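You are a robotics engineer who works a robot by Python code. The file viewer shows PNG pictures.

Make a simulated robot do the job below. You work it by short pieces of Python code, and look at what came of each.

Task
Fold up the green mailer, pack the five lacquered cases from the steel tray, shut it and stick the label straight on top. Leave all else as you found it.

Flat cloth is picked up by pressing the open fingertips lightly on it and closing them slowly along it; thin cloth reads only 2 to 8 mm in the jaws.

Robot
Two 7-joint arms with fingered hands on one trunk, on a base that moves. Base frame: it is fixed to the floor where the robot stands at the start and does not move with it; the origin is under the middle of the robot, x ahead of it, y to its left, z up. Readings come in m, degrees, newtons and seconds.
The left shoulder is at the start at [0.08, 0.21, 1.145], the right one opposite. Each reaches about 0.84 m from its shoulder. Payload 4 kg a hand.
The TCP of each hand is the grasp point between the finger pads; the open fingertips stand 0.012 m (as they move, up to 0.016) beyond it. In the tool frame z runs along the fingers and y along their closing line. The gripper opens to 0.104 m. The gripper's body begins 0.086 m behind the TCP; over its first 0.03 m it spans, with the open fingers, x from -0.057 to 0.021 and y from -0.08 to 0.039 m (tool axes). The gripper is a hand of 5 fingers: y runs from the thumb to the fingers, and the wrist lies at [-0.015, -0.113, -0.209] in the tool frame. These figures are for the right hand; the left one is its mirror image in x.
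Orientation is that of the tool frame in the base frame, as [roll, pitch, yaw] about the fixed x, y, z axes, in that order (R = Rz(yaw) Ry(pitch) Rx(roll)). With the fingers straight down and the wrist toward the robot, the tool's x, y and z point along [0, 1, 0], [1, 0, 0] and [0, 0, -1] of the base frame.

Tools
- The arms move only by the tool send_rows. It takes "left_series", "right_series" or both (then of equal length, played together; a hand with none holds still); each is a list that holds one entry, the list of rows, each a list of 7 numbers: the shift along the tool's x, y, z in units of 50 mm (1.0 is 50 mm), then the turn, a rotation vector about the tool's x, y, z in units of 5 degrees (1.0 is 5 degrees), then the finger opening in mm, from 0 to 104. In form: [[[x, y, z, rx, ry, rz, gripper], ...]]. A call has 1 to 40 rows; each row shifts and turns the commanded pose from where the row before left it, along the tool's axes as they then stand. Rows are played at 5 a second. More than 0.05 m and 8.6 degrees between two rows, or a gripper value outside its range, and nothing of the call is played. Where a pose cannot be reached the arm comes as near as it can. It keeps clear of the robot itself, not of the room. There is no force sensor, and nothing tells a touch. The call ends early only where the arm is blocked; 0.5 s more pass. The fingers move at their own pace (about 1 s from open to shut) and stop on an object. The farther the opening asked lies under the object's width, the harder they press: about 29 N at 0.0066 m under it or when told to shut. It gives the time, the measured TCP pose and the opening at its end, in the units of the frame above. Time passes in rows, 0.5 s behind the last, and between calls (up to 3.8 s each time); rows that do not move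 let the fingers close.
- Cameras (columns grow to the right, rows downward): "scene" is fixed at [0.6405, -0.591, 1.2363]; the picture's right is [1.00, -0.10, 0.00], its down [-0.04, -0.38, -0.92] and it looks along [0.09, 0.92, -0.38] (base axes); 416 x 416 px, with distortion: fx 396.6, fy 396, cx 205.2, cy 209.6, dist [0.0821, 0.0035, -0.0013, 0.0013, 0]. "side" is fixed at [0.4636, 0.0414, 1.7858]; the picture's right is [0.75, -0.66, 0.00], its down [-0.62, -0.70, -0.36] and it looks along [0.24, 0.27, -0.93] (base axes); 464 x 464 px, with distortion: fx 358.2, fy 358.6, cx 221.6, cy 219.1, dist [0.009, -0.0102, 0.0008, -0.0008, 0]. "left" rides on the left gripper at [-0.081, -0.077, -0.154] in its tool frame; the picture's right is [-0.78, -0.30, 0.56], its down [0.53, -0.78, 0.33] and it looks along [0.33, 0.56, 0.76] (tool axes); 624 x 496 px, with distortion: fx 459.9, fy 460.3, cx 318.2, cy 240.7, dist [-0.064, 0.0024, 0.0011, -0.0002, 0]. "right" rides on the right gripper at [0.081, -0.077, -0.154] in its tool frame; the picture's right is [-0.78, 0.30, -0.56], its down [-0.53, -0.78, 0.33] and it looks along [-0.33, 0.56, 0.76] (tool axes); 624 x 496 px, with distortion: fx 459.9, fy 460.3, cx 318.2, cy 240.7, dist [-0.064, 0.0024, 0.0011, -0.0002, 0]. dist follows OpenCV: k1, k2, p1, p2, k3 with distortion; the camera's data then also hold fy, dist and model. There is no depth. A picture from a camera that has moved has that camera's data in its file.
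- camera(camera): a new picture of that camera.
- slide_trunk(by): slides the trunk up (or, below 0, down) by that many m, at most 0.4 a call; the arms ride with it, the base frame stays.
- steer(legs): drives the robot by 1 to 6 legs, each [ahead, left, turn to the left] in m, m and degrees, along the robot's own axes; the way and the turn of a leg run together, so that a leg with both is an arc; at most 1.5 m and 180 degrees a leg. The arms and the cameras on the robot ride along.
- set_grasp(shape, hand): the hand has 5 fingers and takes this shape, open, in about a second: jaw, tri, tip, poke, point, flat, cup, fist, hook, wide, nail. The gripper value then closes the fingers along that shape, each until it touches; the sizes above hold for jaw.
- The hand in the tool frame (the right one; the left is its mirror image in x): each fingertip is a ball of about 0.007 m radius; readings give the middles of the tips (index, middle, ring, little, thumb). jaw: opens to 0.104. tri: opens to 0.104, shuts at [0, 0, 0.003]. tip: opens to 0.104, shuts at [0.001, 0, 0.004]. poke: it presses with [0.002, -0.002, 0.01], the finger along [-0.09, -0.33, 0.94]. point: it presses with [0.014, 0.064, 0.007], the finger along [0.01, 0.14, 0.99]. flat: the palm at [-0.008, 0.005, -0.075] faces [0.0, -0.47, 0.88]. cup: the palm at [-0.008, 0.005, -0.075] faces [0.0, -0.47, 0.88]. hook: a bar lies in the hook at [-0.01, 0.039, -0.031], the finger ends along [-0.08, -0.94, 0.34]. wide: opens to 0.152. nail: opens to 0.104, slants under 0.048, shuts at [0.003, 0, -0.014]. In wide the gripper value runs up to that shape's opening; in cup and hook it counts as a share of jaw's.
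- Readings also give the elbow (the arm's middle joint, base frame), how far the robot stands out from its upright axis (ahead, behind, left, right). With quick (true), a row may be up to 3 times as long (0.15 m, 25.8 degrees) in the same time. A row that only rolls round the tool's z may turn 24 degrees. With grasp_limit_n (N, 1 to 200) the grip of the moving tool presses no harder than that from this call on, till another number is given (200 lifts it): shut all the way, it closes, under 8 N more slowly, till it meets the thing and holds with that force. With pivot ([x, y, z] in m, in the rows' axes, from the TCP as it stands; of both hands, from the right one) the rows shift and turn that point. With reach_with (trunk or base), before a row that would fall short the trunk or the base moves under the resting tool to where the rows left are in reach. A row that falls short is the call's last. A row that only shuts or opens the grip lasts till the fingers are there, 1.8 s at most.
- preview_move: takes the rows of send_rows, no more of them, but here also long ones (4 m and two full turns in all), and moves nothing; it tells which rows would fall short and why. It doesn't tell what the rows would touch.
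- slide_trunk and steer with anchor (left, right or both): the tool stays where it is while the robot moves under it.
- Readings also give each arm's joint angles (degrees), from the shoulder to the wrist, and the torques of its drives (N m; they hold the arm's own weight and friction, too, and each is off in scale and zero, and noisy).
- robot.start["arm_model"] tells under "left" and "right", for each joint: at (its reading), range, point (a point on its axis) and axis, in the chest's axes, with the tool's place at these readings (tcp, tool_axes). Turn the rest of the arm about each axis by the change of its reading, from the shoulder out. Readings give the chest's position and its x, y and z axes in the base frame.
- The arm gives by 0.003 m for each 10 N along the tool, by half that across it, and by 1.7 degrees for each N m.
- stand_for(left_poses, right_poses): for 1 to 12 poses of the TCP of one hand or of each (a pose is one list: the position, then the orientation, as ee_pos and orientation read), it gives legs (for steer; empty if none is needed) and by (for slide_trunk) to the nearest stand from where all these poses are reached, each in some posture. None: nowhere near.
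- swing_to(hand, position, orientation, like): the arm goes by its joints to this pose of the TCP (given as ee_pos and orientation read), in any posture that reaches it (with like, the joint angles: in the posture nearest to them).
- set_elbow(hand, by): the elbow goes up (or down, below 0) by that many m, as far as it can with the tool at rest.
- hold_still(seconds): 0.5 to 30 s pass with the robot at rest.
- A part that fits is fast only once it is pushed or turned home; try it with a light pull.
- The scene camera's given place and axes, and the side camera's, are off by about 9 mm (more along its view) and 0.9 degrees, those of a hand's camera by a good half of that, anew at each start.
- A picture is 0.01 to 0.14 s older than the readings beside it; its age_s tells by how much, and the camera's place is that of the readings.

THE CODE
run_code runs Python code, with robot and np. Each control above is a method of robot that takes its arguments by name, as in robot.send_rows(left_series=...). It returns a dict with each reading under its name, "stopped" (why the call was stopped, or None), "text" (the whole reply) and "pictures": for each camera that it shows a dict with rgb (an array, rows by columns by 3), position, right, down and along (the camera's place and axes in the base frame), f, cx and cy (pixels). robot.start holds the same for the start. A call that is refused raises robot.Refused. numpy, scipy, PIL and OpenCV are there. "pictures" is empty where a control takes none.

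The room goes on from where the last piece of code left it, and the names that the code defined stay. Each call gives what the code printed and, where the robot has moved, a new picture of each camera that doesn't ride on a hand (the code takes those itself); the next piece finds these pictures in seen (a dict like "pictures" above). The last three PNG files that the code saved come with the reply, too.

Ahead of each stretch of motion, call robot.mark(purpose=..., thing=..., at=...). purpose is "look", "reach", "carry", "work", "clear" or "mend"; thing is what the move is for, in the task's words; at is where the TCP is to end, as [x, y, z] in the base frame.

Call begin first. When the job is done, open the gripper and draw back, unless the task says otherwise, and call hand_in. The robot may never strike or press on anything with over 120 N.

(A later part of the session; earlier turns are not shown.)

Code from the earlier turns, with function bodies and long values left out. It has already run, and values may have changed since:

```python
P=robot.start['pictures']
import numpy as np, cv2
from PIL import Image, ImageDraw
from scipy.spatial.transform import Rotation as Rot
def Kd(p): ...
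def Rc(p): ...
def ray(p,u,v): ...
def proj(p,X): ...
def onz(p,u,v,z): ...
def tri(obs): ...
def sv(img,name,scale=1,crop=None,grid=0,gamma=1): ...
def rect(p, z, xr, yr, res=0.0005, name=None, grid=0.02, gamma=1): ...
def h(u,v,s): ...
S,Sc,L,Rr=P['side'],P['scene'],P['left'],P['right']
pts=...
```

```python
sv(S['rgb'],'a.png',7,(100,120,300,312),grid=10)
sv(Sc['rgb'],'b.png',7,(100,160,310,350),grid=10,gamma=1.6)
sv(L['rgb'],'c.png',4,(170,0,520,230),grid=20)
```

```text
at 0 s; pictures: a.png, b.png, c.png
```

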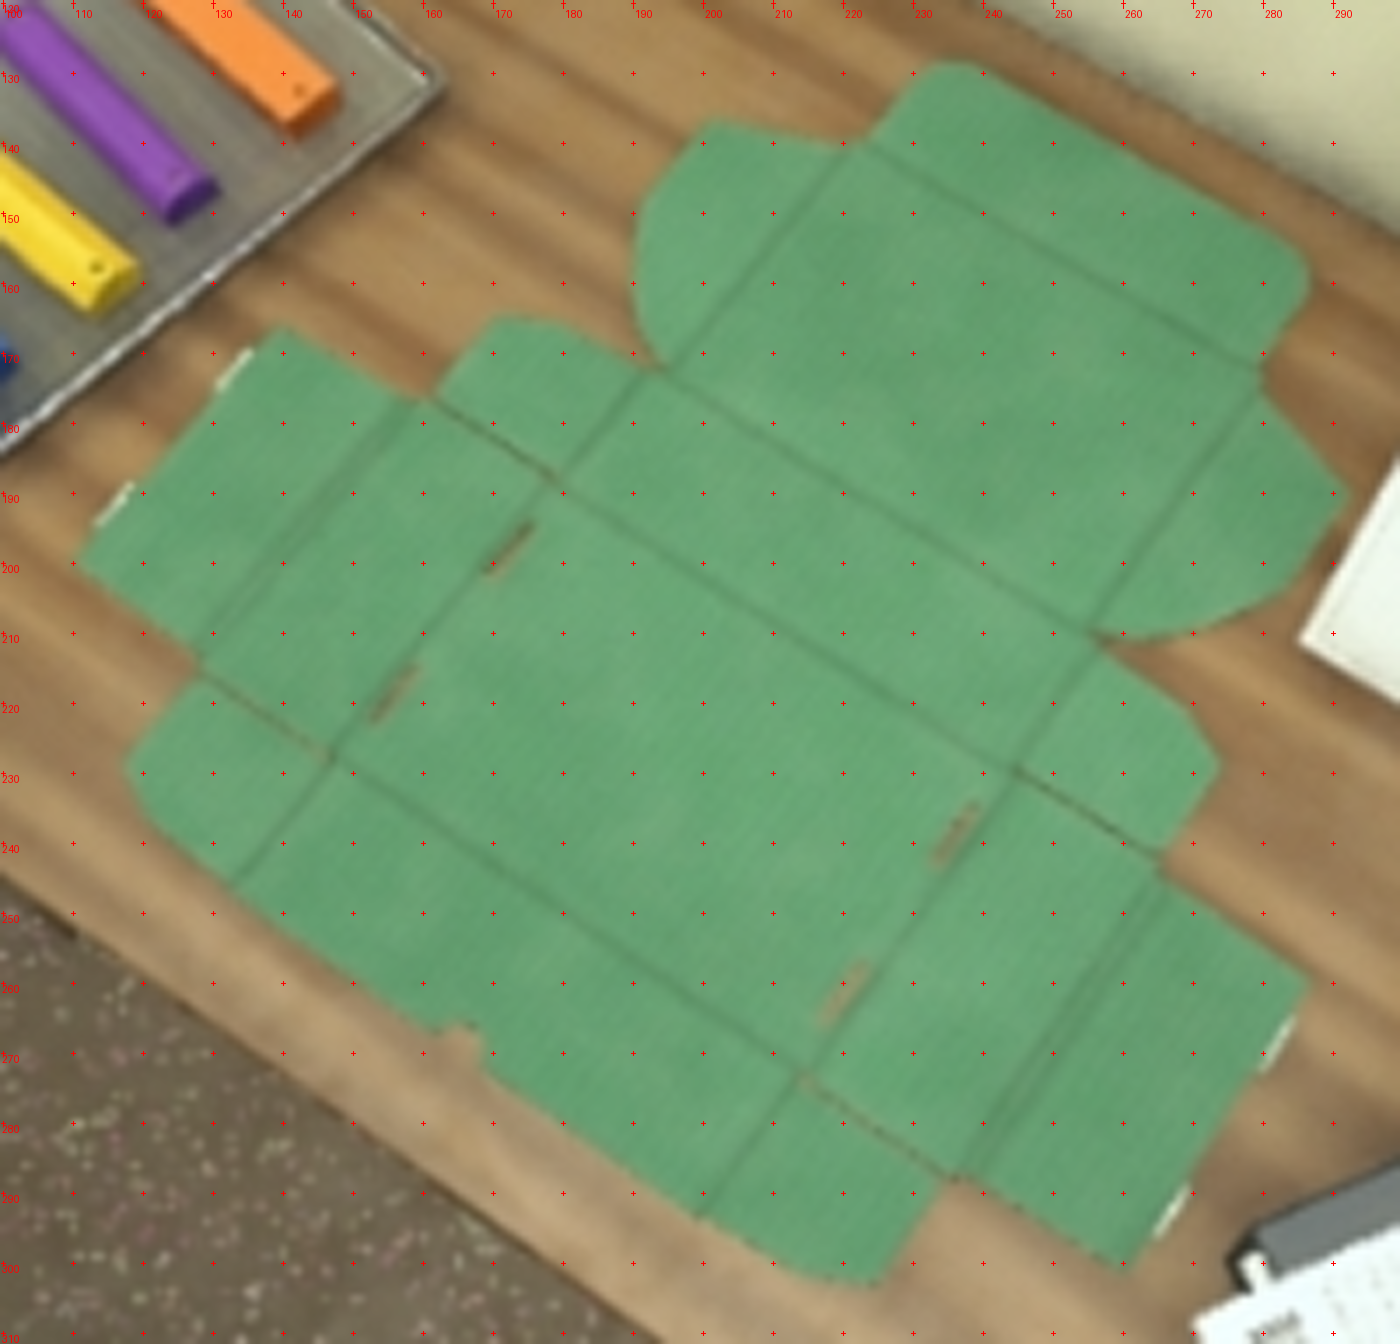

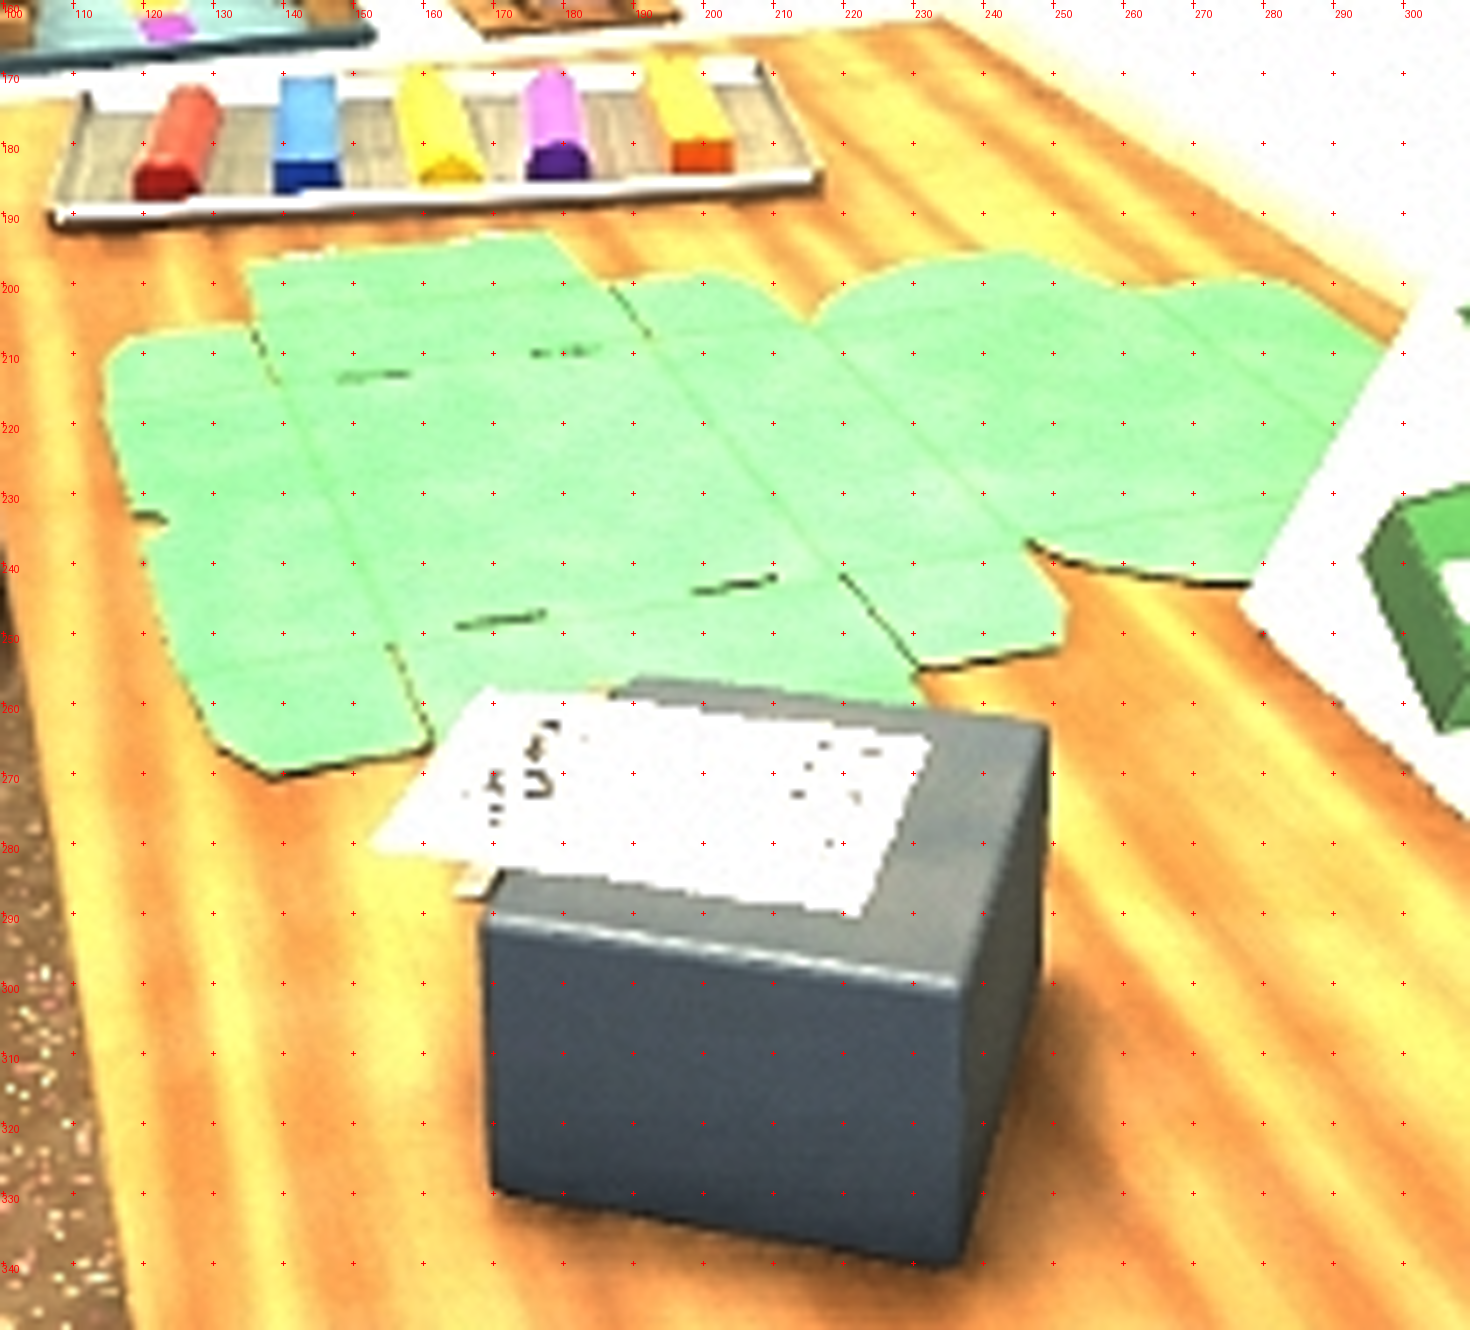

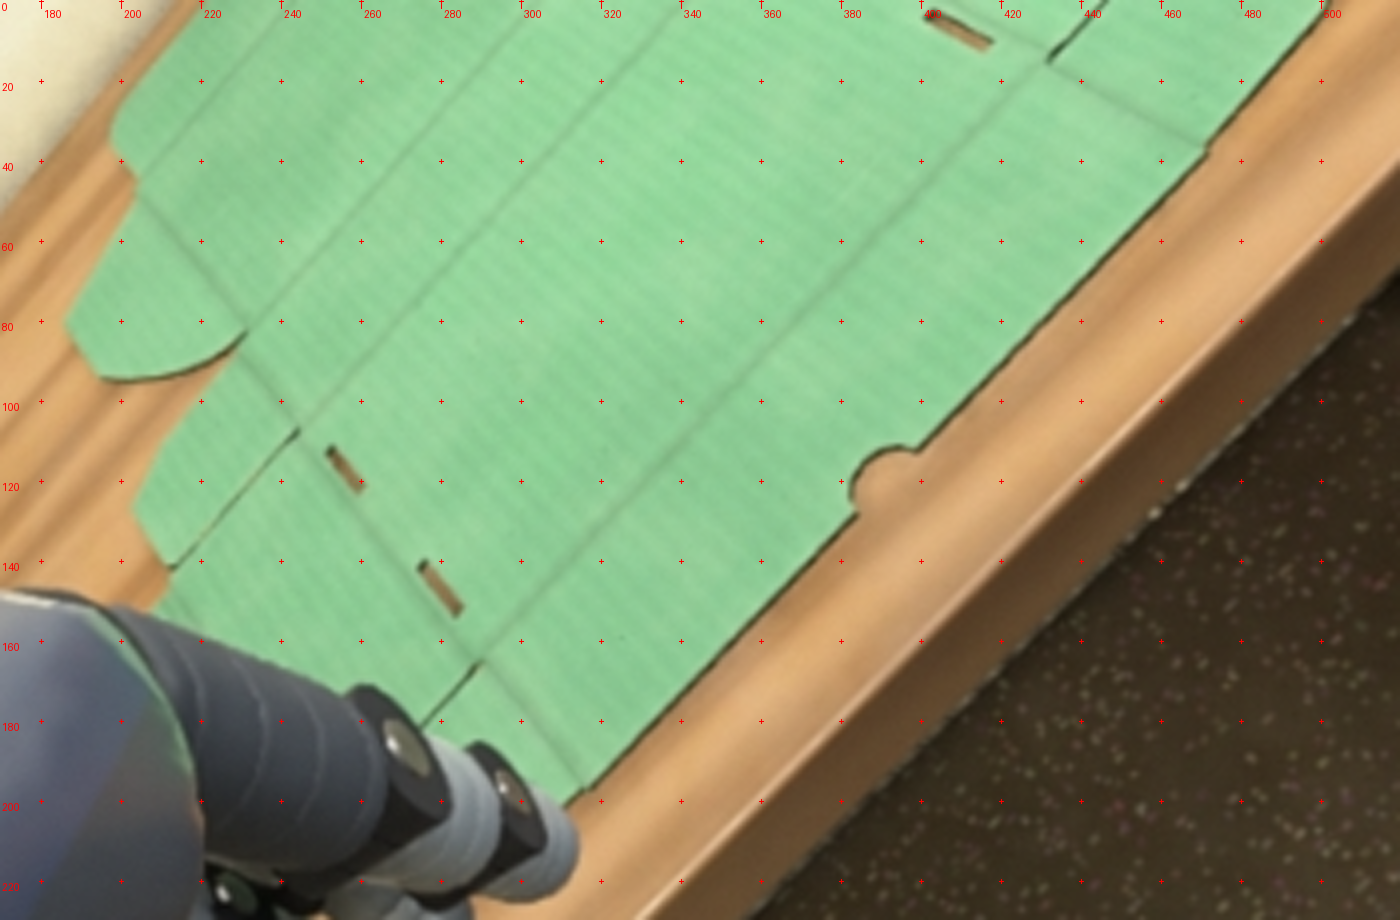

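```python
from scipy.optimize import least_squares
import pickle
def z7(x,y): return (100+(x+.5)/7-.5,120+(y+.5)/7-.5)
def c7(x,y): return (100+(x+.5)/7-.5,160+(y+.5)/7-.5)
def l4(x,y): return (170+(x+.5)/4-.5,(y+.5)/4-.5)
def r5(x,y): return (70+(x+.5)/5-.5,(y+.5)/5-.5)
# (name, su, sv)
obsB=[('side','C',-1,1,z7(334,760)),('side','C',1,1,z7(558,482)),('side','C',1,-1,z7(1014,768)),('side','C',-1,-1,z7(803,1076)),
('side','T',-1,1,z7(230,886)),('side','T',-1,-1,z7(699,1217)),
('side','I',-1,1,z7(75,562)),('side','I',1,1,z7(280,324)),('side','I',1,-1,z7(1313,981)),('side','I',-1,-1,z7(1124,1274)),
('side','S',-1,1,z7(396,694)),('side','S',1,1,z7(510,549)),('side','S',1,-1,z7(955,836)),('side','S',-1,-1,z7(843,995)),
('side','LH',1,1,z7(666,373)),('side','LH',1,-1,z7(1090,632)),('side','LF',1,1,z7(852,141)),('side','LF',1,-1,z7(1266,379)),
('side','D',1,1,z7(708,118)),('side','D',1,-1,z7(1351,495)),('side','E',1,-1,z7(1222,765)),('side','E',-1,-1,z7(878,1286)),('side','E',-1,1,z7(124,767)),
('scene','C',-1,-1,c7(389,644)),('scene','C',1,-1,c7(841,573)),('scene','C',-1,1,c7(281,386)),('scene','C',1,1,c7(652,340)),
('scene','I',-1,1,c7(244,262)),('scene','I',1,1,c7(547,231)),('scene','S',-1,1,c7(373,377)),('scene','S',1,1,c7(565,352)),('scene','S',-1,-1,c7(500,621)),('scene','S',1,-1,c7(735,586)),
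('scene','LH',1,-1,c7(1027,539)),('scene','E',-1,-1,c7(271,775)),('scene','E',1,-1,c7(1063,645)),
('left','C',-1,1,l4(480,660)),('left','C',1,1,l4(300,427)),('left','C',-1,-1,l4(1046,61)),('left','T',-1,1,l4(589,788)),('left','T',-1,-1,l4(1208,152)),
('left','S',-1,1,l4(440,588)),('left','S',1,1,l4(346,469)),('left','S',-1,-1,l4(958,29)),('left','LH',1,1,l4(247,330)),('left','LF',1,1,l4(131,188)),('left','D',1,1,l4(64,324)),('left','E',1,1,l4(131,510)),
('right','C',-1,-1,r5(240,214)),('right','T',-1,-1,r5(78,560)),('right','I',-1,-1,r5(1102,622)),('right','I',1,-1,r5(1200,110)),('right','E',-1,-1,r5(608,684)),
]
obsF=[('lFL','side',h(810,925,3)),('lFL','right',h(736,209,2)),('lFL','scene',c7(486,686)),
('lBL','side',h(937,869,3)),('lBL','right',h(852,120,2)),('lBL','scene',c7(933,738)),
('lBR','side',h(982,958,3)),('lBR','right',h(949,249,2)),('lBR','scene',c7(861,917)),
('lFR','side',h(853,1016,3)),('lFR','scene',c7(368,849)),
('shL','side',z7(1298,639)),('shL','scene',c7(1238,603)),
('shR','side',h(1181,832,3)),('shR','scene',h(1162,1044,3)),('shR','right',h(952,141,2)),
('tFR','side',h(988,1223,3)),('tFR','scene',h(390,1245,3)),
('tBL','side',h(383,175,3)),('tBL','scene',c7(940,15)),
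]
def z9(x,y): return ((x+.5)/9-.5,140+(y+.5)/9-.5)
def r7(x,y): return (310+(x+.5)/7-.5,140+(y+.5)/7-.5)
def eul(o): return Rot.from_euler('xyz',o,degrees=True).as_matrix()
st=robot.start
def tipW(st,hand,i): return np.array(st[hand+'_ee_pos'])+eul(st[hand+'_orientation'])@np.array(st[hand+'_fingertips'][i])
obsK=[('scene',tipW(st,'right',4),z9(84,905),1.),('right',tipW(st,'right',1),r7(393,682),4.),('right',tipW(st,'right',2),r7(597,775),4.),('right',tipW(st,'right',0),r7(215,548),4.),
('left',tipW(st,'left',0),l4(527,851),4.),('left',tipW(st,'left',1),h(552,465,2),4.),('left',tipW(st,'left',2),h(493,491,2),4.)]
for c,X,uv,s in obsK: print(c,proj(P[c],X).round(1),np.round(uv,1))
names=['C','T','I','S','LH','LF','D','E']
init=np.array([[.076,.117],[.144,.117],[.069,.258],[.04,.115],[.144,.11],[.29,.11],[.26,.17],[.12,.184]])
fn=sorted(set(o[0] for o in obsF)); F0=np.array([tri([(P[c],*uv) for n,c,uv in obsF if n==k])[0] for k in fn])
cams=['side','scene','left','right']
def corr(p,d):
    q=dict(p); R=Rc(p); R2=R@Rot.from_rotvec(d[3:]).as_matrix()
    q['position']=np.array(p['position'])+R@d[:3]; q['right'],q['down'],q['along']=R2.T; return q
def res(x):
    D=x[:24].reshape(4,6); x0,y0,z0,th=x[24:28]; G=x[28:44].reshape(-1,2); F=x[44:].reshape(-1,3)
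    Q={c:corr(P[c],D[i]) for i,c in enumerate(cams)}; r=[]
    U=np.array([np.cos(th),np.sin(th),0]);V=np.array([-np.sin(th),np.cos(th),0])
    for c,n,su,sv_,uv in obsB:
        g=G[names.index(n)]; r+=list((proj(Q[c],np.array([x0,y0,z0])+U*su*g[0]+V*sv_*g[1])-uv)/0.4)
    for n,c,uv in obsF: r+=list((proj(Q[c],F[fn.index(n)])-uv)/0.5)
    for c,X,uv,s in obsK: r+=list((proj(Q[c],X)-uv)/s*2)
    for i in range(4):
        k=1 if i<2 else .55
        r+=list(D[i,:3]/(np.array([.005,.005,.008])*k))+list(D[i,3:]/(0.009*k))
    return np.array(r)
x0=np.r_[np.zeros(24),.64,.347,.822,np.radians(13),init.ravel(),F0.ravel()]
s=least_squares(res,x0,loss='soft_l1',f_scale=2); x=s.x
cov=np.linalg.inv(s.jac.T@s.jac)
print(np.sqrt((s.fun**2).mean()))
for i,c in enumerate(cams): print(c,(x[6*i:6*i+3]*1e3).round(1),np.degrees(x[6*i+3:6*i+6]).round(2))
print(x[24:27].round(4),np.degrees(x[27]),np.sqrt(np.diag(cov))[24:28])
for n,g in zip(names,x[28:44].reshape(-1,2)): print(n,g.round(4))
for n,g in zip(fn,x[44:].reshape(-1,3)): print(n,g.round(4))
print(np.round(s.fun,1))
DC={c:x[6*i:6*i+6].copy() for i,c in enumerate(cams)}; X0=x.copy()
```

```text
scene [  6.8 232. ] [  8.9 240.1]
right [363.7 232.6] [365.7 237. ]
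right [395.3 247.3] [394.9 250.3]
right [339.9 214.3] [340.3 217.9]
left [291.9 211. ] [301.4 212.4]
left [267.4 231.9] [275.8 232.2]
left [236.2 244.5] [246.2 245.2]
0.6554338397830431
side [ 0.1 -1.1  2.6] [0.03 0.29 1.1 ]
scene [ 2.3 -1.3 14.2] [ 0.88 -0.9   0.18]
left [-4.3 -1.6  0.6] [-0.36 -0.02  0.04]
right [-0.6 -2.8 -5.4] [-0.24 -0.02  0.19]
[0.6435 0.3484 0.8222] 12.978077334712099 [0.00197674 0.00113161 0.00147935 0.00287752]
C [0.0761 0.1154]
T [0.1432 0.1154]
I [0.0687 0.2609]
S [0.0393 0.1119]
LH [0.1451 0.1083]
LF [0.2885 0.108 ]
D [0.2599 0.1674]
E [0.1254 0.1853]
lBL [0.7362 0.0104 0.8949]
lBR [ 0.7108 -0.0607  0.8945]
lFL [0.6277 0.0492 0.8952]
lFR [ 0.6021 -0.022   0.8938]
shL [0.8678 0.2132 0.8259]
shR [ 0.9462 -0.1187  0.8218]
tBL [0.887  0.9898 0.8192]
tFR [ 0.5796 -0.2073  0.824 ]
[ 0.  -0.2 -0.  -0.2 -0.5  0.5 -1.4 -0.5 -0.5  1.5 -0.1  0.5 -0.5  0.1
  0.2  0.4 -0.4 -0.3  1.  -0.3  0.2  0.2  0.8  0.6  0.2 -0.1  0.8 -0.6
  0.2 -0.6 -0.5 -0.4  0.5 -0.8 -0.2 -0.4  0.5  0.9  0.   0.7  0.2  0.4
 -0.4 -0.5 -0.1 -1.5  1.1 -0.4  0.4  0.7 -1.  -0.6 -0.2 -0.5 -0.4  0.7
  0.1 -0.  -0.1 -0.3  0.4  0.1  0.8  0.  -0.3  0.1 -0.8 -0.3 -0.2 -0.4
  0.2  0.2  2.3 -0.4 -0.   0.4 -0.2  0.7 -1.4  1.1 -0.6 -1.2  0.7 -0.1
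 -0.1  0.2  0.8  0.1 -0.5  0.2  0.8  1.  -1.  -0.5 -0.1 -1.3  1.   0.4
 -1.  -0.4  0.4  0.2 -0.6  0.1  0.3  0.1  0.6  0.3 -0.  -0.6 -0.9  0.9
 -0.1  0.4  0.2 -1.  -0.8  2.2 -0.1 -0.6 -0.   0.7  0.5 -0.7 -0.3  0.4
  0.3 -0.1 -0.5  0.5  0.5 -0.2  0.3 -0.3  0.  -0.3 -0.1  0.4  0.  -0.1
 -0.   0.   0.1 -0.1 -0.2  0.1  0.2 -0.4 -0.9 -0.3 -0.   0.1  0.2  0.4
 -0.2 -0.5  0.2  0.1 -0.7 -0.1  0.  -0.2  0.3  0.1  0.6  2.1  0.5 -0.3
  1.8  1.7 -1.7  0.3 -1.6 -0.6  0.1 -1.3 -0.1  0.1 -0.2 -1.  -1.2 -0.8
 -0.1  0.7]
at 0 s; pictures: none, as the robot has not moved
```

```python
open('lib2.py','w').write('''
from scipy.optimize import least_squares
def eul(o): return Rot.from_euler('xyz',o,degrees=True).as_matrix()
def corr(p,d):
    q=dict(p); R=Rc(p); R2=R@Rot.from_rotvec(d[3:]).as_matrix()
    q['position']=np.array(p['position'])+R@d[:3]; q['right'],q['down'],q['along']=R2.T; return q
def Rx(a): return Rot.from_euler('x',a,degrees=True).as_matrix()
def Ry(a): return Rot.from_euler('y',a,degrees=True).as_matrix()
def Rz(a): return Rot.from_euler('z',a,degrees=True).as_matrix()
def T4(R=None,p=None):
    T=np.eye(4)
    if R is not None: T[:3,:3]=R
    if p is not None: T[:3,3]=p
    return T
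def ap(T,X): return np.asarray(X,float)@T[:3,:3].T+T[:3,3]
inv=np.linalg.inv
TW=T4(Rz(12.98),[0.6435,0.3484,0.8205])   # work frame: middle of the blank's base, on the table top
def toW(p):
    q=dict(p); Ti=inv(TW); q['position']=ap(Ti,p['position'])
    for k in ('right','down','along'): q[k]=Ti[:3,:3]@p[k]
    return q
def cw(name,p): return toW(corr(p,DC[name]))
def hinge(p,ax,a):
    R=Rot.from_rotvec(np.array(ax,float)*np.radians(a)).as_matrix(); p=np.array(p,float); return T4(R,p-R@p)
# ---- arm
AM=robot.start['arm_model']
def fk(hand,q,full=False):
    m=AM[hand]; T=np.eye(4); pts=[]; axs=[]
    for i in range(7):
        a=np.array(m['axis'][i]); a=a/np.linalg.norm(a)
        pts.append(ap(T,m['point'][i])); axs.append(T[:3,:3]@a)
        T=T@hinge(m['point'][i],a,q[i]-m['at'][i])
    R0=np.array(m['tool_axes']).T; u,s,vt=np.linalg.svd(R0)
    T=T@T4(u@vt,m['tcp'])
    return (T,np.array(pts),np.array(axs)) if full else T
def ik(hand,T,q0,it=40,center=0.0):
    m=AM[hand]; rg=np.array(m['range']); q=np.array(q0,float); mid=rg.mean(1); hw=(rg[:,1]-rg[:,0])/2
    for k in range(it):
        F,pts,axs=fk(hand,q,True)
        e=np.r_[T[:3,3]-F[:3,3],0.3*Rot.from_matrix(T[:3,:3]@F[:3,:3].T).as_rotvec()]
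        if np.linalg.norm(e)<1e-4 and (center==0 or k>it//2): break
        J=np.vstack([np.cross(axs,F[:3,3]-pts).T,0.3*axs.T])
        s=(q-mid)/hw; w=1/(1+8*s**8); Jw=J*w
        Ji=(w[:,None]*Jw.T)@inv(Jw@Jw.T+1e-4*np.eye(6))
        dq=Ji@e
        if center: dq=dq+(np.eye(7)-np.linalg.pinv(J)@J)@(-center*s**5/hw*100)
        dq=np.degrees(dq); dq*=min(1,20/max(1e-9,np.abs(dq).max()))
        q=np.clip(q+dq,rg[:,0],rg[:,1])
    F=fk(hand,q); e=np.r_[T[:3,3]-F[:3,3],0.3*Rot.from_matrix(T[:3,:3]@F[:3,:3].T).as_rotvec()]
    return q,np.linalg.norm(e),(hw-np.abs(q-mid)).min()
R0=np.array([[0,1,0],[1,0,0],[0,0,-1.]]).T
def ori(yaw=0,tilt=0,roll=0):
    # yaw about up; tilt>0: tool z swings toward tool y (wrist lower); roll about the (level) tool y
    return Rz(yaw)@Rx(roll)@Ry(-tilt)@R0
''')
exec(open('lib2.py').read())
print(ori(0,30).round(2))
rect(cw('side',S),0.0015,(-0.22,0.42),(-0.50,0.60),0.0007,'a.png')
rect(cw('left',L),0.0015,(-0.17,0.37),(-0.16,0.26),0.0004,'b.png',grid=0.01)
rect(cw('right',Rr),0.0015,(-0.22,0.1),(-0.30,-0.04),0.00025,'c.png',grid=0.01)
```

```text
[[ 0.    0.87  0.5 ]
 [ 1.    0.    0.  ]
 [ 0.    0.5  -0.87]]
at 0 s; pictures: a.png, b.png, c.png
```

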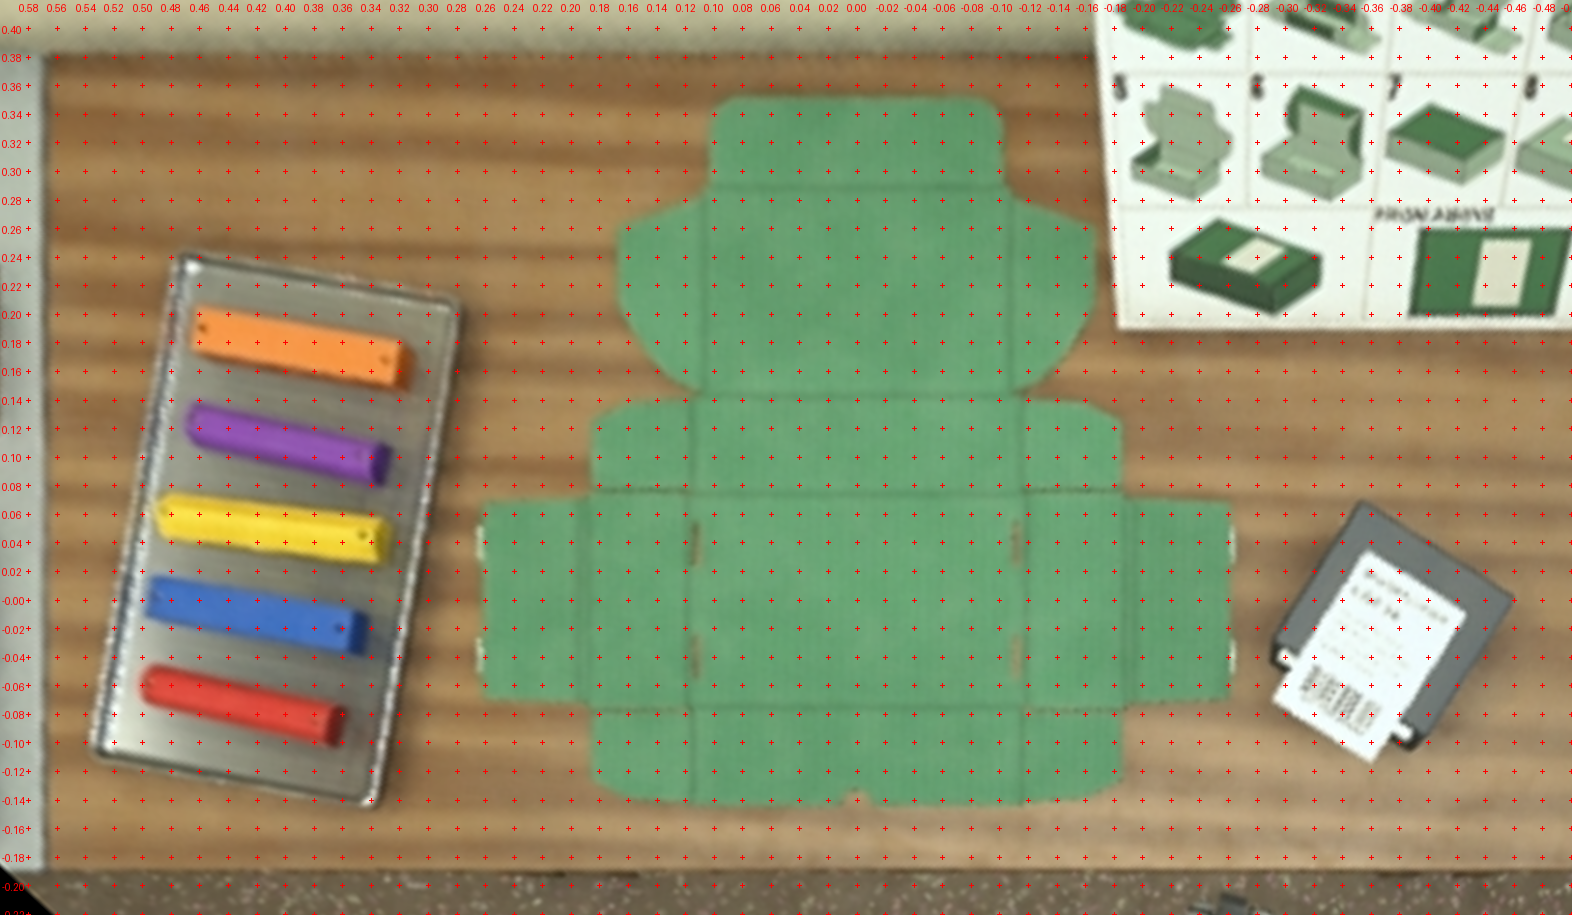

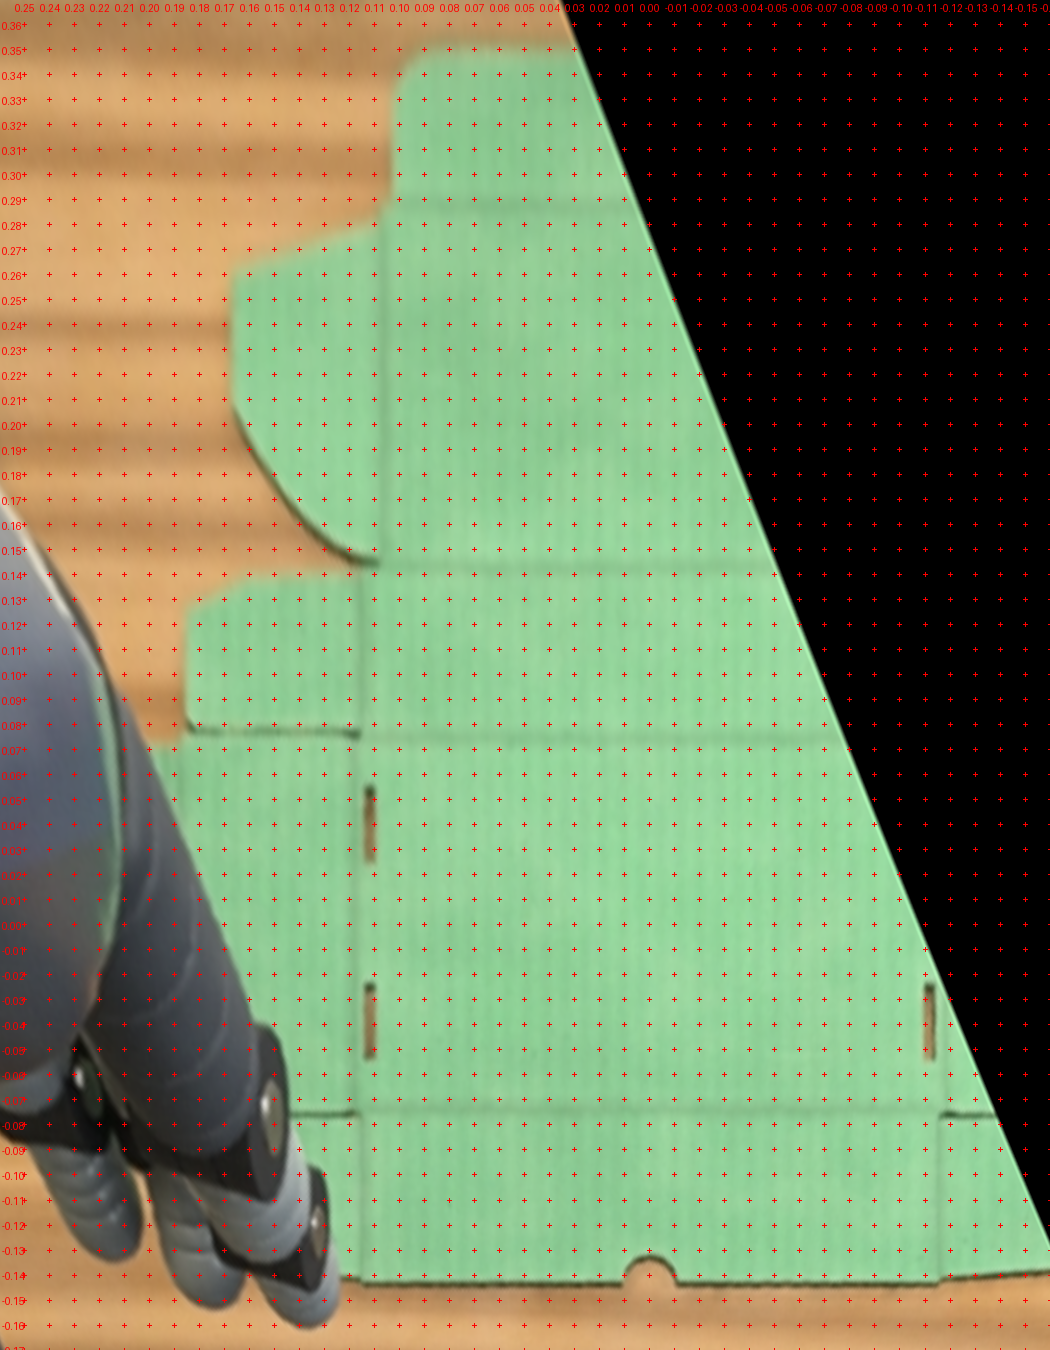

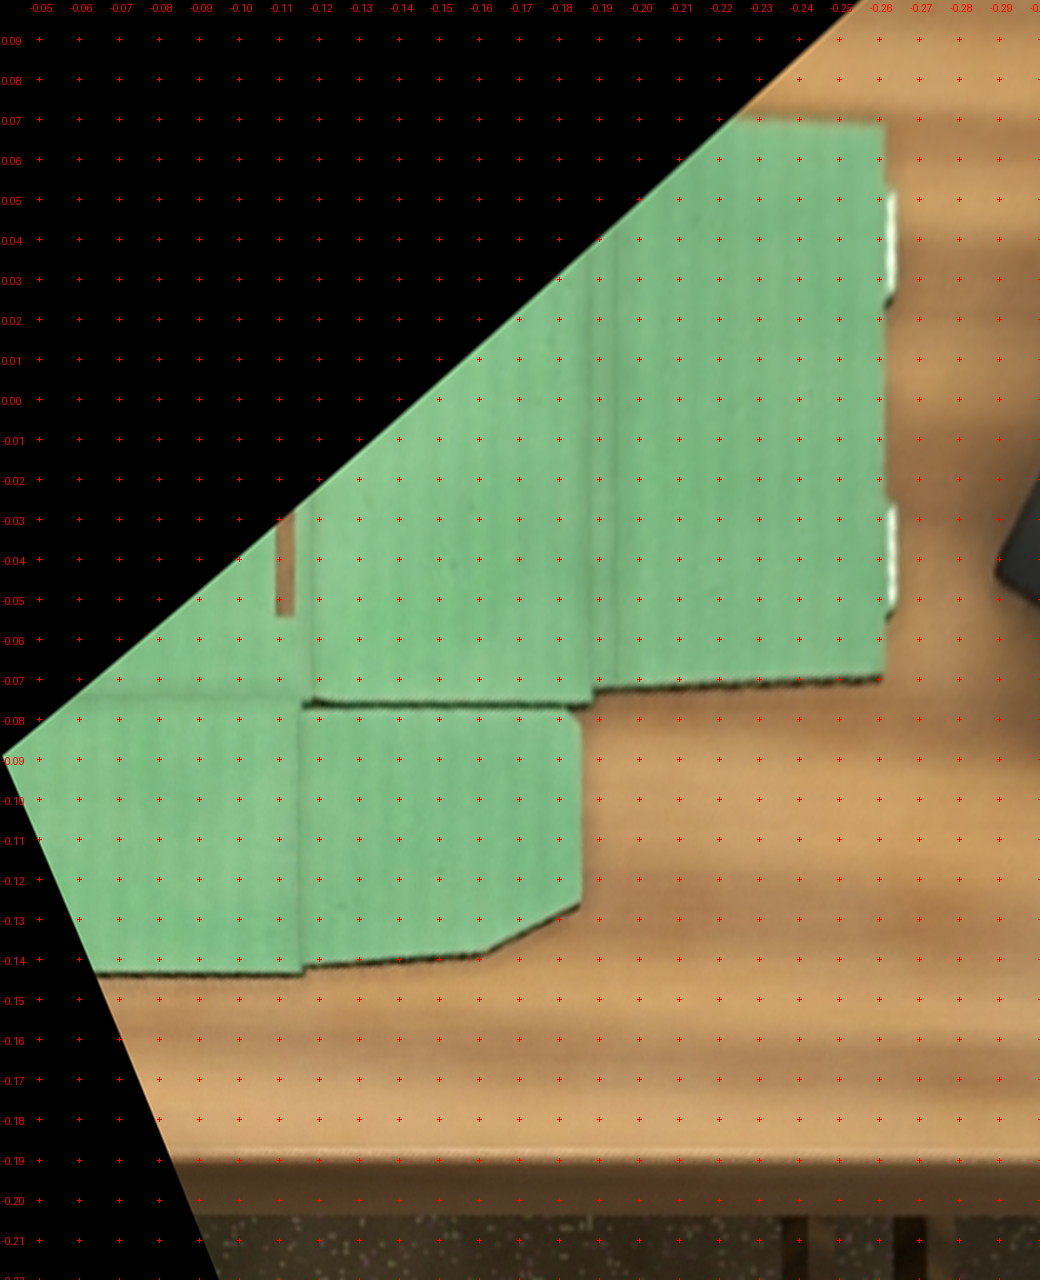

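```python
TR=T4(eul(st['right_orientation']),st['right_ee_pos'])
Sc2=corr(Sc,DC['scene']); Rr2=corr(Rr,DC['right']); S2=corr(S,DC['side'])
def onx(p,uv,T,x):
    o,d=ray(p,*uv); Ti=inv(T); o=ap(Ti,o); d=Ti[:3,:3]@d; return (o+d*(x-o[0])/d[0]).round(4)
for n,uv,xx in [('lMCP',(385,550),-.052),('lPIP',(515,738),-.051),('lDIP',(600,828),-.05),('rMCP',(485,510),-.034),('rPIP',(650,727),-.035),('rDIP',(712,865),-.035),('rtip',(715,930),-.028),('mMCP',(560,470),-.015),('mPIP',(735,700),-.018),('mDIP',(770,845),-.018),('ttip',(84,905),0),('tIP',(100,815),-.007),('tMCP',(143,635),0),('tnail',(38,930),0),('back1',(340,300),-.01),('back2',(120,180),-.01),('low',(0,460),-.05),('low2',(330,595),-.05)]:
    print(n,onx(Sc2,z9(*uv),TR,xx))
for n,uv,xx in [('iPIP',r7(425,378),.015),('iDIP',r7(228,455),.014),('tIP',h(561,900,2),.009),('ttip',h(535,955,2),0),('tMCP',h(725,850,2),0),('tbase',h(830,720,2),0),('tCMC',h(960,670,2),0)]:
    print(n,onx(Rr2,uv,TR,xx))
sv(S['rgb'],'a.png',8,(100,330,260,464),grid=10,gamma=.8)
sv(Rr['rgb'],'b.png',8,(230,400,350,496),grid=10,gamma=.6)
```

```text
lMCP [-0.052   0.0215 -0.0837]
lPIP [-0.051   0.037  -0.0487]
lDIP [-0.05    0.0483 -0.0308]
rMCP [-0.034   0.0327 -0.0841]
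rPIP [-0.035   0.0549 -0.0432]
rDIP [-0.035   0.0621 -0.0161]
rtip [-0.028   0.0593  0.0001]
mMCP [-0.015   0.0404 -0.0846]
mPIP [-0.018   0.0656 -0.0409]
mDIP [-0.018   0.0684 -0.0119]
ttip [ 0.     -0.0592  0.0024]
tIP [-0.007  -0.0502 -0.0186]
tMCP [ 0.     -0.0398 -0.0506]
tnail [ 0.     -0.0679  0.0071]
back1 [-0.01   0.007 -0.115]
back2 [-0.01   -0.0247 -0.1367]
low [-0.05   -0.0356 -0.1005]
low2 [-0.05    0.011  -0.0753]
iPIP [ 0.015   0.0468 -0.0344]
iDIP [ 0.014   0.0541 -0.0106]
tIP [ 0.009  -0.0531 -0.0182]
ttip [ 0.     -0.0599  0.0014]
tMCP [ 0.     -0.0421 -0.0453]
tbase [ 0.     -0.0236 -0.0624]
tCMC [ 0.     -0.0201 -0.0849]
at 0 s; pictures: a.png, b.png
```

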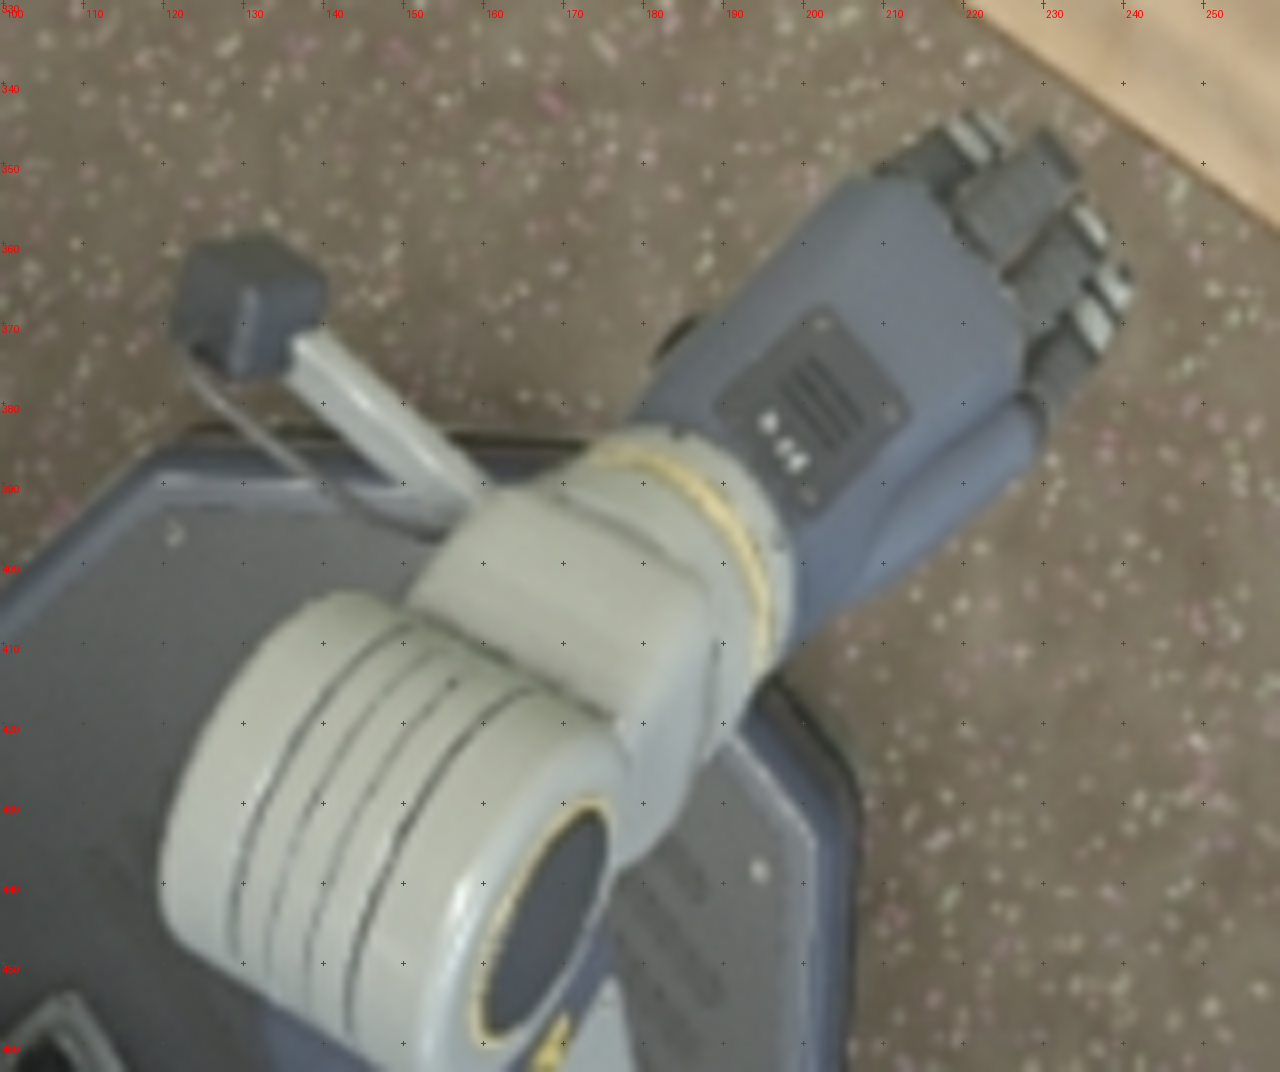

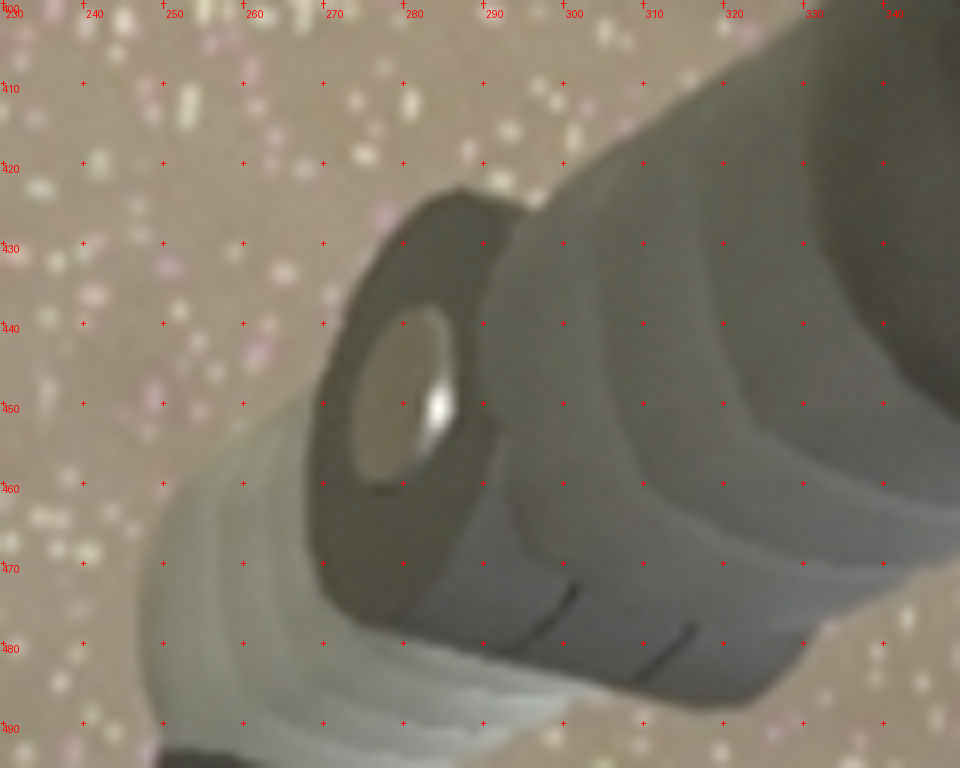

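```python
def pose(tip_t,tip_w,R): return T4(R,np.array(tip_w)-R@np.array(tip_t))
th=[0,-.059,.002]; fi=[-.011,.059,.004]; cl=[0,0,.004]
B=np.array([-.145,0,0])
keys=[('hold0',cl,[.145,-.05,.008],ori(45,10)),('hold',cl,B+[0,-.06,.008],ori(60,10)),('hold90',cl,B+[0,-.06,.008],ori(90,10)),
('fw0',th,B+[-.125,-.05,-.012],ori(35,95)),('fw1',th,B+[-.06,-.05,.05],ori(35,45)),
('lid0',th,B+[.2,-.1,.01],ori(70,70)),('lid1',cl,B+[.06,-.08,.15],ori(90,60)),('lidfar',fi,B+[.35,-.04,.01],ori(10,0)),
('earF',cl,B+[-.09,-.17,.02],ori(60,20)),('earB',cl,B+[.09,-.17,.02],ori(90,35)),
('sw0',th,B+[-.06,-.175,-.01],ori(20,95)),('sw1',th,B+[-.06,-.125,.055],ori(50,60)),
('roll0',fi,B+[0,-.125,.125],ori(90,45)),('roll1',cl,B+[0,-.115,.02],ori(90,0)),
('case far',cl,[.175,-.385,.015],ori(8,15)),('case near',cl,[-.07,-.43,.015],ori(8,0)),('label',cl,[-.08,-.33,.075],ori(-32,75))]
q0=np.array([-10,30,0,90,0,-60,0.])
def best(hand,T):
    bs=None
    for q in ([-10,30,0,90,0,-60,0.],[20,30,30,90,30,-60,0.],[-30,40,-20,90,-20,-80,30.],[30,60,40,100,-40,30,30.]):
        r=ik(hand,T,q,60,center=.1)
        sc=r[2] if r[1]<.002 else -r[1]*1000
        if bs is None or sc>bs[0]: bs=(sc,r[0])
    return bs
print([k[0] for k in keys])
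for du in (-.52,-.58,-.64):
  for zs in (1.145,1.22,1.30):
    C=T4(None,[du,0,zs-.8205])
    print(du,zs,[int(best('right',inv(C)@pose(t,w,R))[0]) for n,t,w,R in keys])
```

```text
['hold0', 'hold', 'hold90', 'fw0', 'fw1', 'lid0', 'lid1', 'lidfar', 'earF', 'earB', 'sw0', 'sw1', 'roll0', 'roll1', 'case far', 'case near', 'label']
-0.52 1.145 [50, 24, 16, 27, 11, 32, 17, 45, 15, 12, 29, 24, 7, 16, 51, 18, 41]
-0.52 1.22 [45, 36, 30, 18, 25, 21, 13, 47, 29, 11, 18, 36, 5, 19, 41, 28, 44]
-0.52 1.3 [28, 49, 26, 1, 30, -36, 11, 33, 36, 14, 2, 38, 3, 22, 22, 41, 49]
-0.58 1.145 [28, 26, 17, 32, 18, 17, 22, 31, 9, 15, 36, 31, 9, 18, 26, 23, 50]
-0.58 1.22 [13, 37, 25, 22, 31, -29, 17, 19, 21, 16, 23, 44, 8, 19, 7, 34, 55]
-0.58 1.3 [-34, 48, 34, 5, 41, -84, 15, -19, 31, -5, 5, 43, 7, 25, -46, 46, 50]
-0.64 1.145 [-38, 29, 22, 39, 28, -41, 22, -32, 15, 15, 41, 40, 13, 22, -42, 29, 60]
-0.64 1.22 [-68, 39, 26, 26, 39, -83, 17, -59, 21, -14, 27, 47, 11, 25, -77, 40, 64]
-0.64 1.3 [-115, 50, 34, 6, 53, -135, 3, -105, 30, -57, 5, 45, 11, 28, -128, 50, 44]
at 0 s; pictures: none, as the robot has not moved
```

```python
open('lib3.py','w').write('''
from scipy.spatial.transform import Slerp
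from scipy.interpolate import PchipInterpolator, CubicSpline
class G: pass
g=G(); g.st=robot.start; g.cmd={}; g.grip={'left':104.,'right':104.}; g.log=[]; g.pics={}; g.hist=[]
def meas(hand,st=None):
    st=st or g.st
    return inv(TW)@T4(eul(st[hand+'_orientation']),st[hand+'_ee_pos'])
def tips(hand,st=None):
    st=st or g.st
    return ap(meas(hand,st),st[hand+'_fingertips'])
def chest(st=None):
    st=st or g.st
    A=np.array(st['chest axes']).T; u,s,vt=np.linalg.svd(A)
    return inv(TW)@T4(u@vt,st['chest position'])
def resync(*hands):
    for hd in hands or ('left','right'): g.cmd[hd]=meas(hd)
def perr(A,B): return ((A[:3,3]-B[:3,3])*1e3).round(1),np.degrees(Rot.from_matrix(A[:3,:3]@B[:3,:3].T).as_rotvec()).round(1)
def show(hands=('left','right')):
    st=g.st; print('t',st['time'],'stopped',st['stopped'],'chest',chest()[:3,3].round(3))
    for hd in hands:
        M=meas(hd); print(hd,'tcp',M[:3,3].round(4),'err',*perr(M,g.cmd[hd]),'gap',st[hd+'_finger_gap'],'q',st[hd+'_joint angles'],'elbow',ap(inv(TW),st[hd+'_elbow']).round(3))
        print('   tips',tips(hd).round(4).tolist()); print('   tool tips',st[hd+'_fingertips'],'tau',st[hd+'_joint torques'])
def upd(r):
    if 'left_ee_pos' in r: g.st=r
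    g.log.append({k:v for k,v in r.items() if k!='pictures'}); return r
def snap(*names):
    for n in names or ('side','scene','left','right'):
        r=robot.camera(camera=n); g.pics[n]=cw(n,r['pictures'][n]); g.hist.append((n,r['pictures'][n],{k:v for k,v in r.items() if k!='pictures'}))
    return g.pics
def mark(purpose,thing,T):
    p=T[:3,3] if np.ndim(T)==2 else T
    robot.mark(purpose=purpose,thing=thing,at=[round(float(a),4) for a in ap(TW,p)])
def pose(tip_t,tip_w,R): return T4(R,np.array(tip_w,float)-R@np.array(tip_t,float))
def rows_of(T0,Ts,gs):
    out=[]; A=T0
    for B,gr in zip(Ts,gs):
        D=inv(A)@B
        out.append([float(a) for a in np.r_[D[:3,3]/0.05,np.degrees(Rot.from_matrix(D[:3,:3]).as_rotvec())/5,gr]]); A=B
    return out
def path(way,step=0.035,rot=7.5,ease=True,n=None,about=(0,0,0)):
    """smooth path through the poses (way[0] is the start, not returned); about: tool point whose track is splined"""
    about=np.array(about,float)
    Pp=np.array([ap(T,about) for T in way]); Rs=Rot.from_matrix([T[:3,:3] for T in way])
    da=np.degrees((Rs[:-1].inv()*Rs[1:]).magnitude()); dp=np.linalg.norm(np.diff(Pp,axis=0),axis=1)
    s=np.r_[0,np.cumsum(np.maximum(np.maximum(dp/step,da/rot),1e-3))]
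    f=PchipInterpolator(s,Pp); sl=Slerp(s,Rs)
    def at(t):
        R=sl(min(t,s[-1])).as_matrix(); return pose(about,f(t),R)
    N=n or max(1,int(np.ceil(s[-1]))+(2 if ease and s[-1]>1.5 else 0))
    while True:
        w=np.ones(N)
        if ease and N>=4: w[0]=w[-1]=.4; w[1]=min(w[1],.8); w[-2]=min(w[-2],.75)
        ts=np.cumsum(w)/w.sum()*s[-1]; Ts=[at(t) for t in ts]
        rr=np.array(rows_of(way[0],Ts,[0]*N))
        if np.linalg.norm(rr[:,:3],axis=1).max()<.98 and np.linalg.norm(rr[:,3:6],axis=1).max()<1.7: return Ts
        N+=1
def gl(hand,gr,N):
    if gr is None: return [g.grip[hand]]*N
    if np.ndim(gr)==0: return [float(gr)]*N
    return [float(a) for a in gr]+[float(gr[-1])]*(N-len(gr))
def series(L,R,gL,gR):
    N=max(len(L or []),len(R or [])); kw={}; full={}
    for hd,Ts,gr in (('left',L,gL),('right',R,gR)):
        if Ts:
            Ts=list(Ts)+[Ts[-1]]*(N-len(Ts)); gs=gl(hd,gr,N); full[hd]=(Ts,gs); kw[hd+'_series']=[rows_of(g.cmd[hd],Ts,gs)]
    return kw,full
def prev(L=None,R=None,gL=None,gR=None):
    kw,full=series(L,R,gL,gR); r=robot.preview_move(**kw); print('preview:',r['text'][:900]); return r
def go(L=None,R=None,gL=None,gR=None,quiet=False,**k):
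    kw,full=series(L,R,gL,gR); r=upd(robot.send_rows(**kw,**k))
    for hd,(Ts,gs) in full.items(): g.cmd[hd]=Ts[-1]; g.grip[hd]=gs[-1]
    if r['stopped']: print('STOPPED',r['text'][:600])
    if not quiet: show(tuple(full))
    return r
def base_pose(T):
    B=TW@T; return [float(a) for a in B[:3,3]],[float(a) for a in Rot.from_matrix(B[:3,:3]).as_euler('xyz',degrees=True)]
''')
exec(open('lib3.py').read())
tgt=ap(TW,[-.56,0,0])[:2]; d=Rz(-6.5)[:2,:2]@tgt/0.998
robot.mark(purpose='reach',thing='green mailer',at=[float(a) for a in ap(TW,[-.135,.055,.123])])
r=upd(robot.steer(legs=[[float(d[0]),float(d[1]),13.0]])); resync(); print(r['text'][:200]); show(); print(r['robot x, y, heading'],r['stands out'])
snap(); sv(g.pics['right']['rgb'],'a.png',2); sv(g.pics['left']['rgb'],'b.png',2)
```

```text
time: 2.4
left_ee_pos: [0.2435, 0.6252, 1.0399]
left_orientation: [-179.9, 0.2, 102.8]
left_finger_gap: 0.1036
left_shape: jaw
left_fingertips: [[-0.0054, 0.0592, 0.0027], [0.0118, 0.059, 0.0042], [0.
t 2.4 stopped None chest [-0.56   0.003  0.326]
left tcp [-0.3276  0.3596  0.2194] err [0. 0. 0.] [0. 0. 0.] gap 0.1036 q [-63.6, -66.6, 143.7, 134.2, 102.1, -107.8, 10.9] elbow [-0.611  0.445  0.19 ]
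   tips [[-0.2684, 0.354, 0.2166], [-0.2686, 0.3712, 0.2151], [-0.2676, 0.3873, 0.2203], [-0.271, 0.4024, 0.238], [-0.3863, 0.3595, 0.2178]]
   tool tips [[-0.0054, 0.0592, 0.0027], [0.0118, 0.059, 0.0042], [0.0279, 0.0599, -0.0011], [0.0429, 0.0564, -0.0188], [-0.0003, -0.0587, 0.0017]] tau [0.07, -8.38, 2.45, -1.64, -0.19, 0.8, 0.06]
right tcp [-0.1369  0.0556  0.1236] err [0. 0. 0.] [0. 0. 0.] gap 0.1036 q [-43.4, 39.6, -4.8, 103.9, -25.9, -114.5, 30.8] elbow [-0.35  -0.091  0.078]
   tips [[-0.0788, 0.0612, 0.1206], [-0.0786, 0.0452, 0.1197], [-0.0777, 0.0277, 0.1237], [-0.0799, 0.0124, 0.1423], [-0.1959, 0.056, 0.1215]]
   tool tips [[0.0058, 0.0581, 0.0029], [-0.0102, 0.0584, 0.0038], [-0.0277, 0.0593, -0.0002], [-0.043, 0.0571, -0.0187], [0.0002, -0.059, 0.0022]] tau [0.67, 11.68, -0.56, 4.15, -0.44, 0.9, -0.22]
[0.0979, 0.2266, 13.1] [0.5, 0.27, 0.513, 0.3]
at 2 s; pictures: scene, side, a.png, b.png
```

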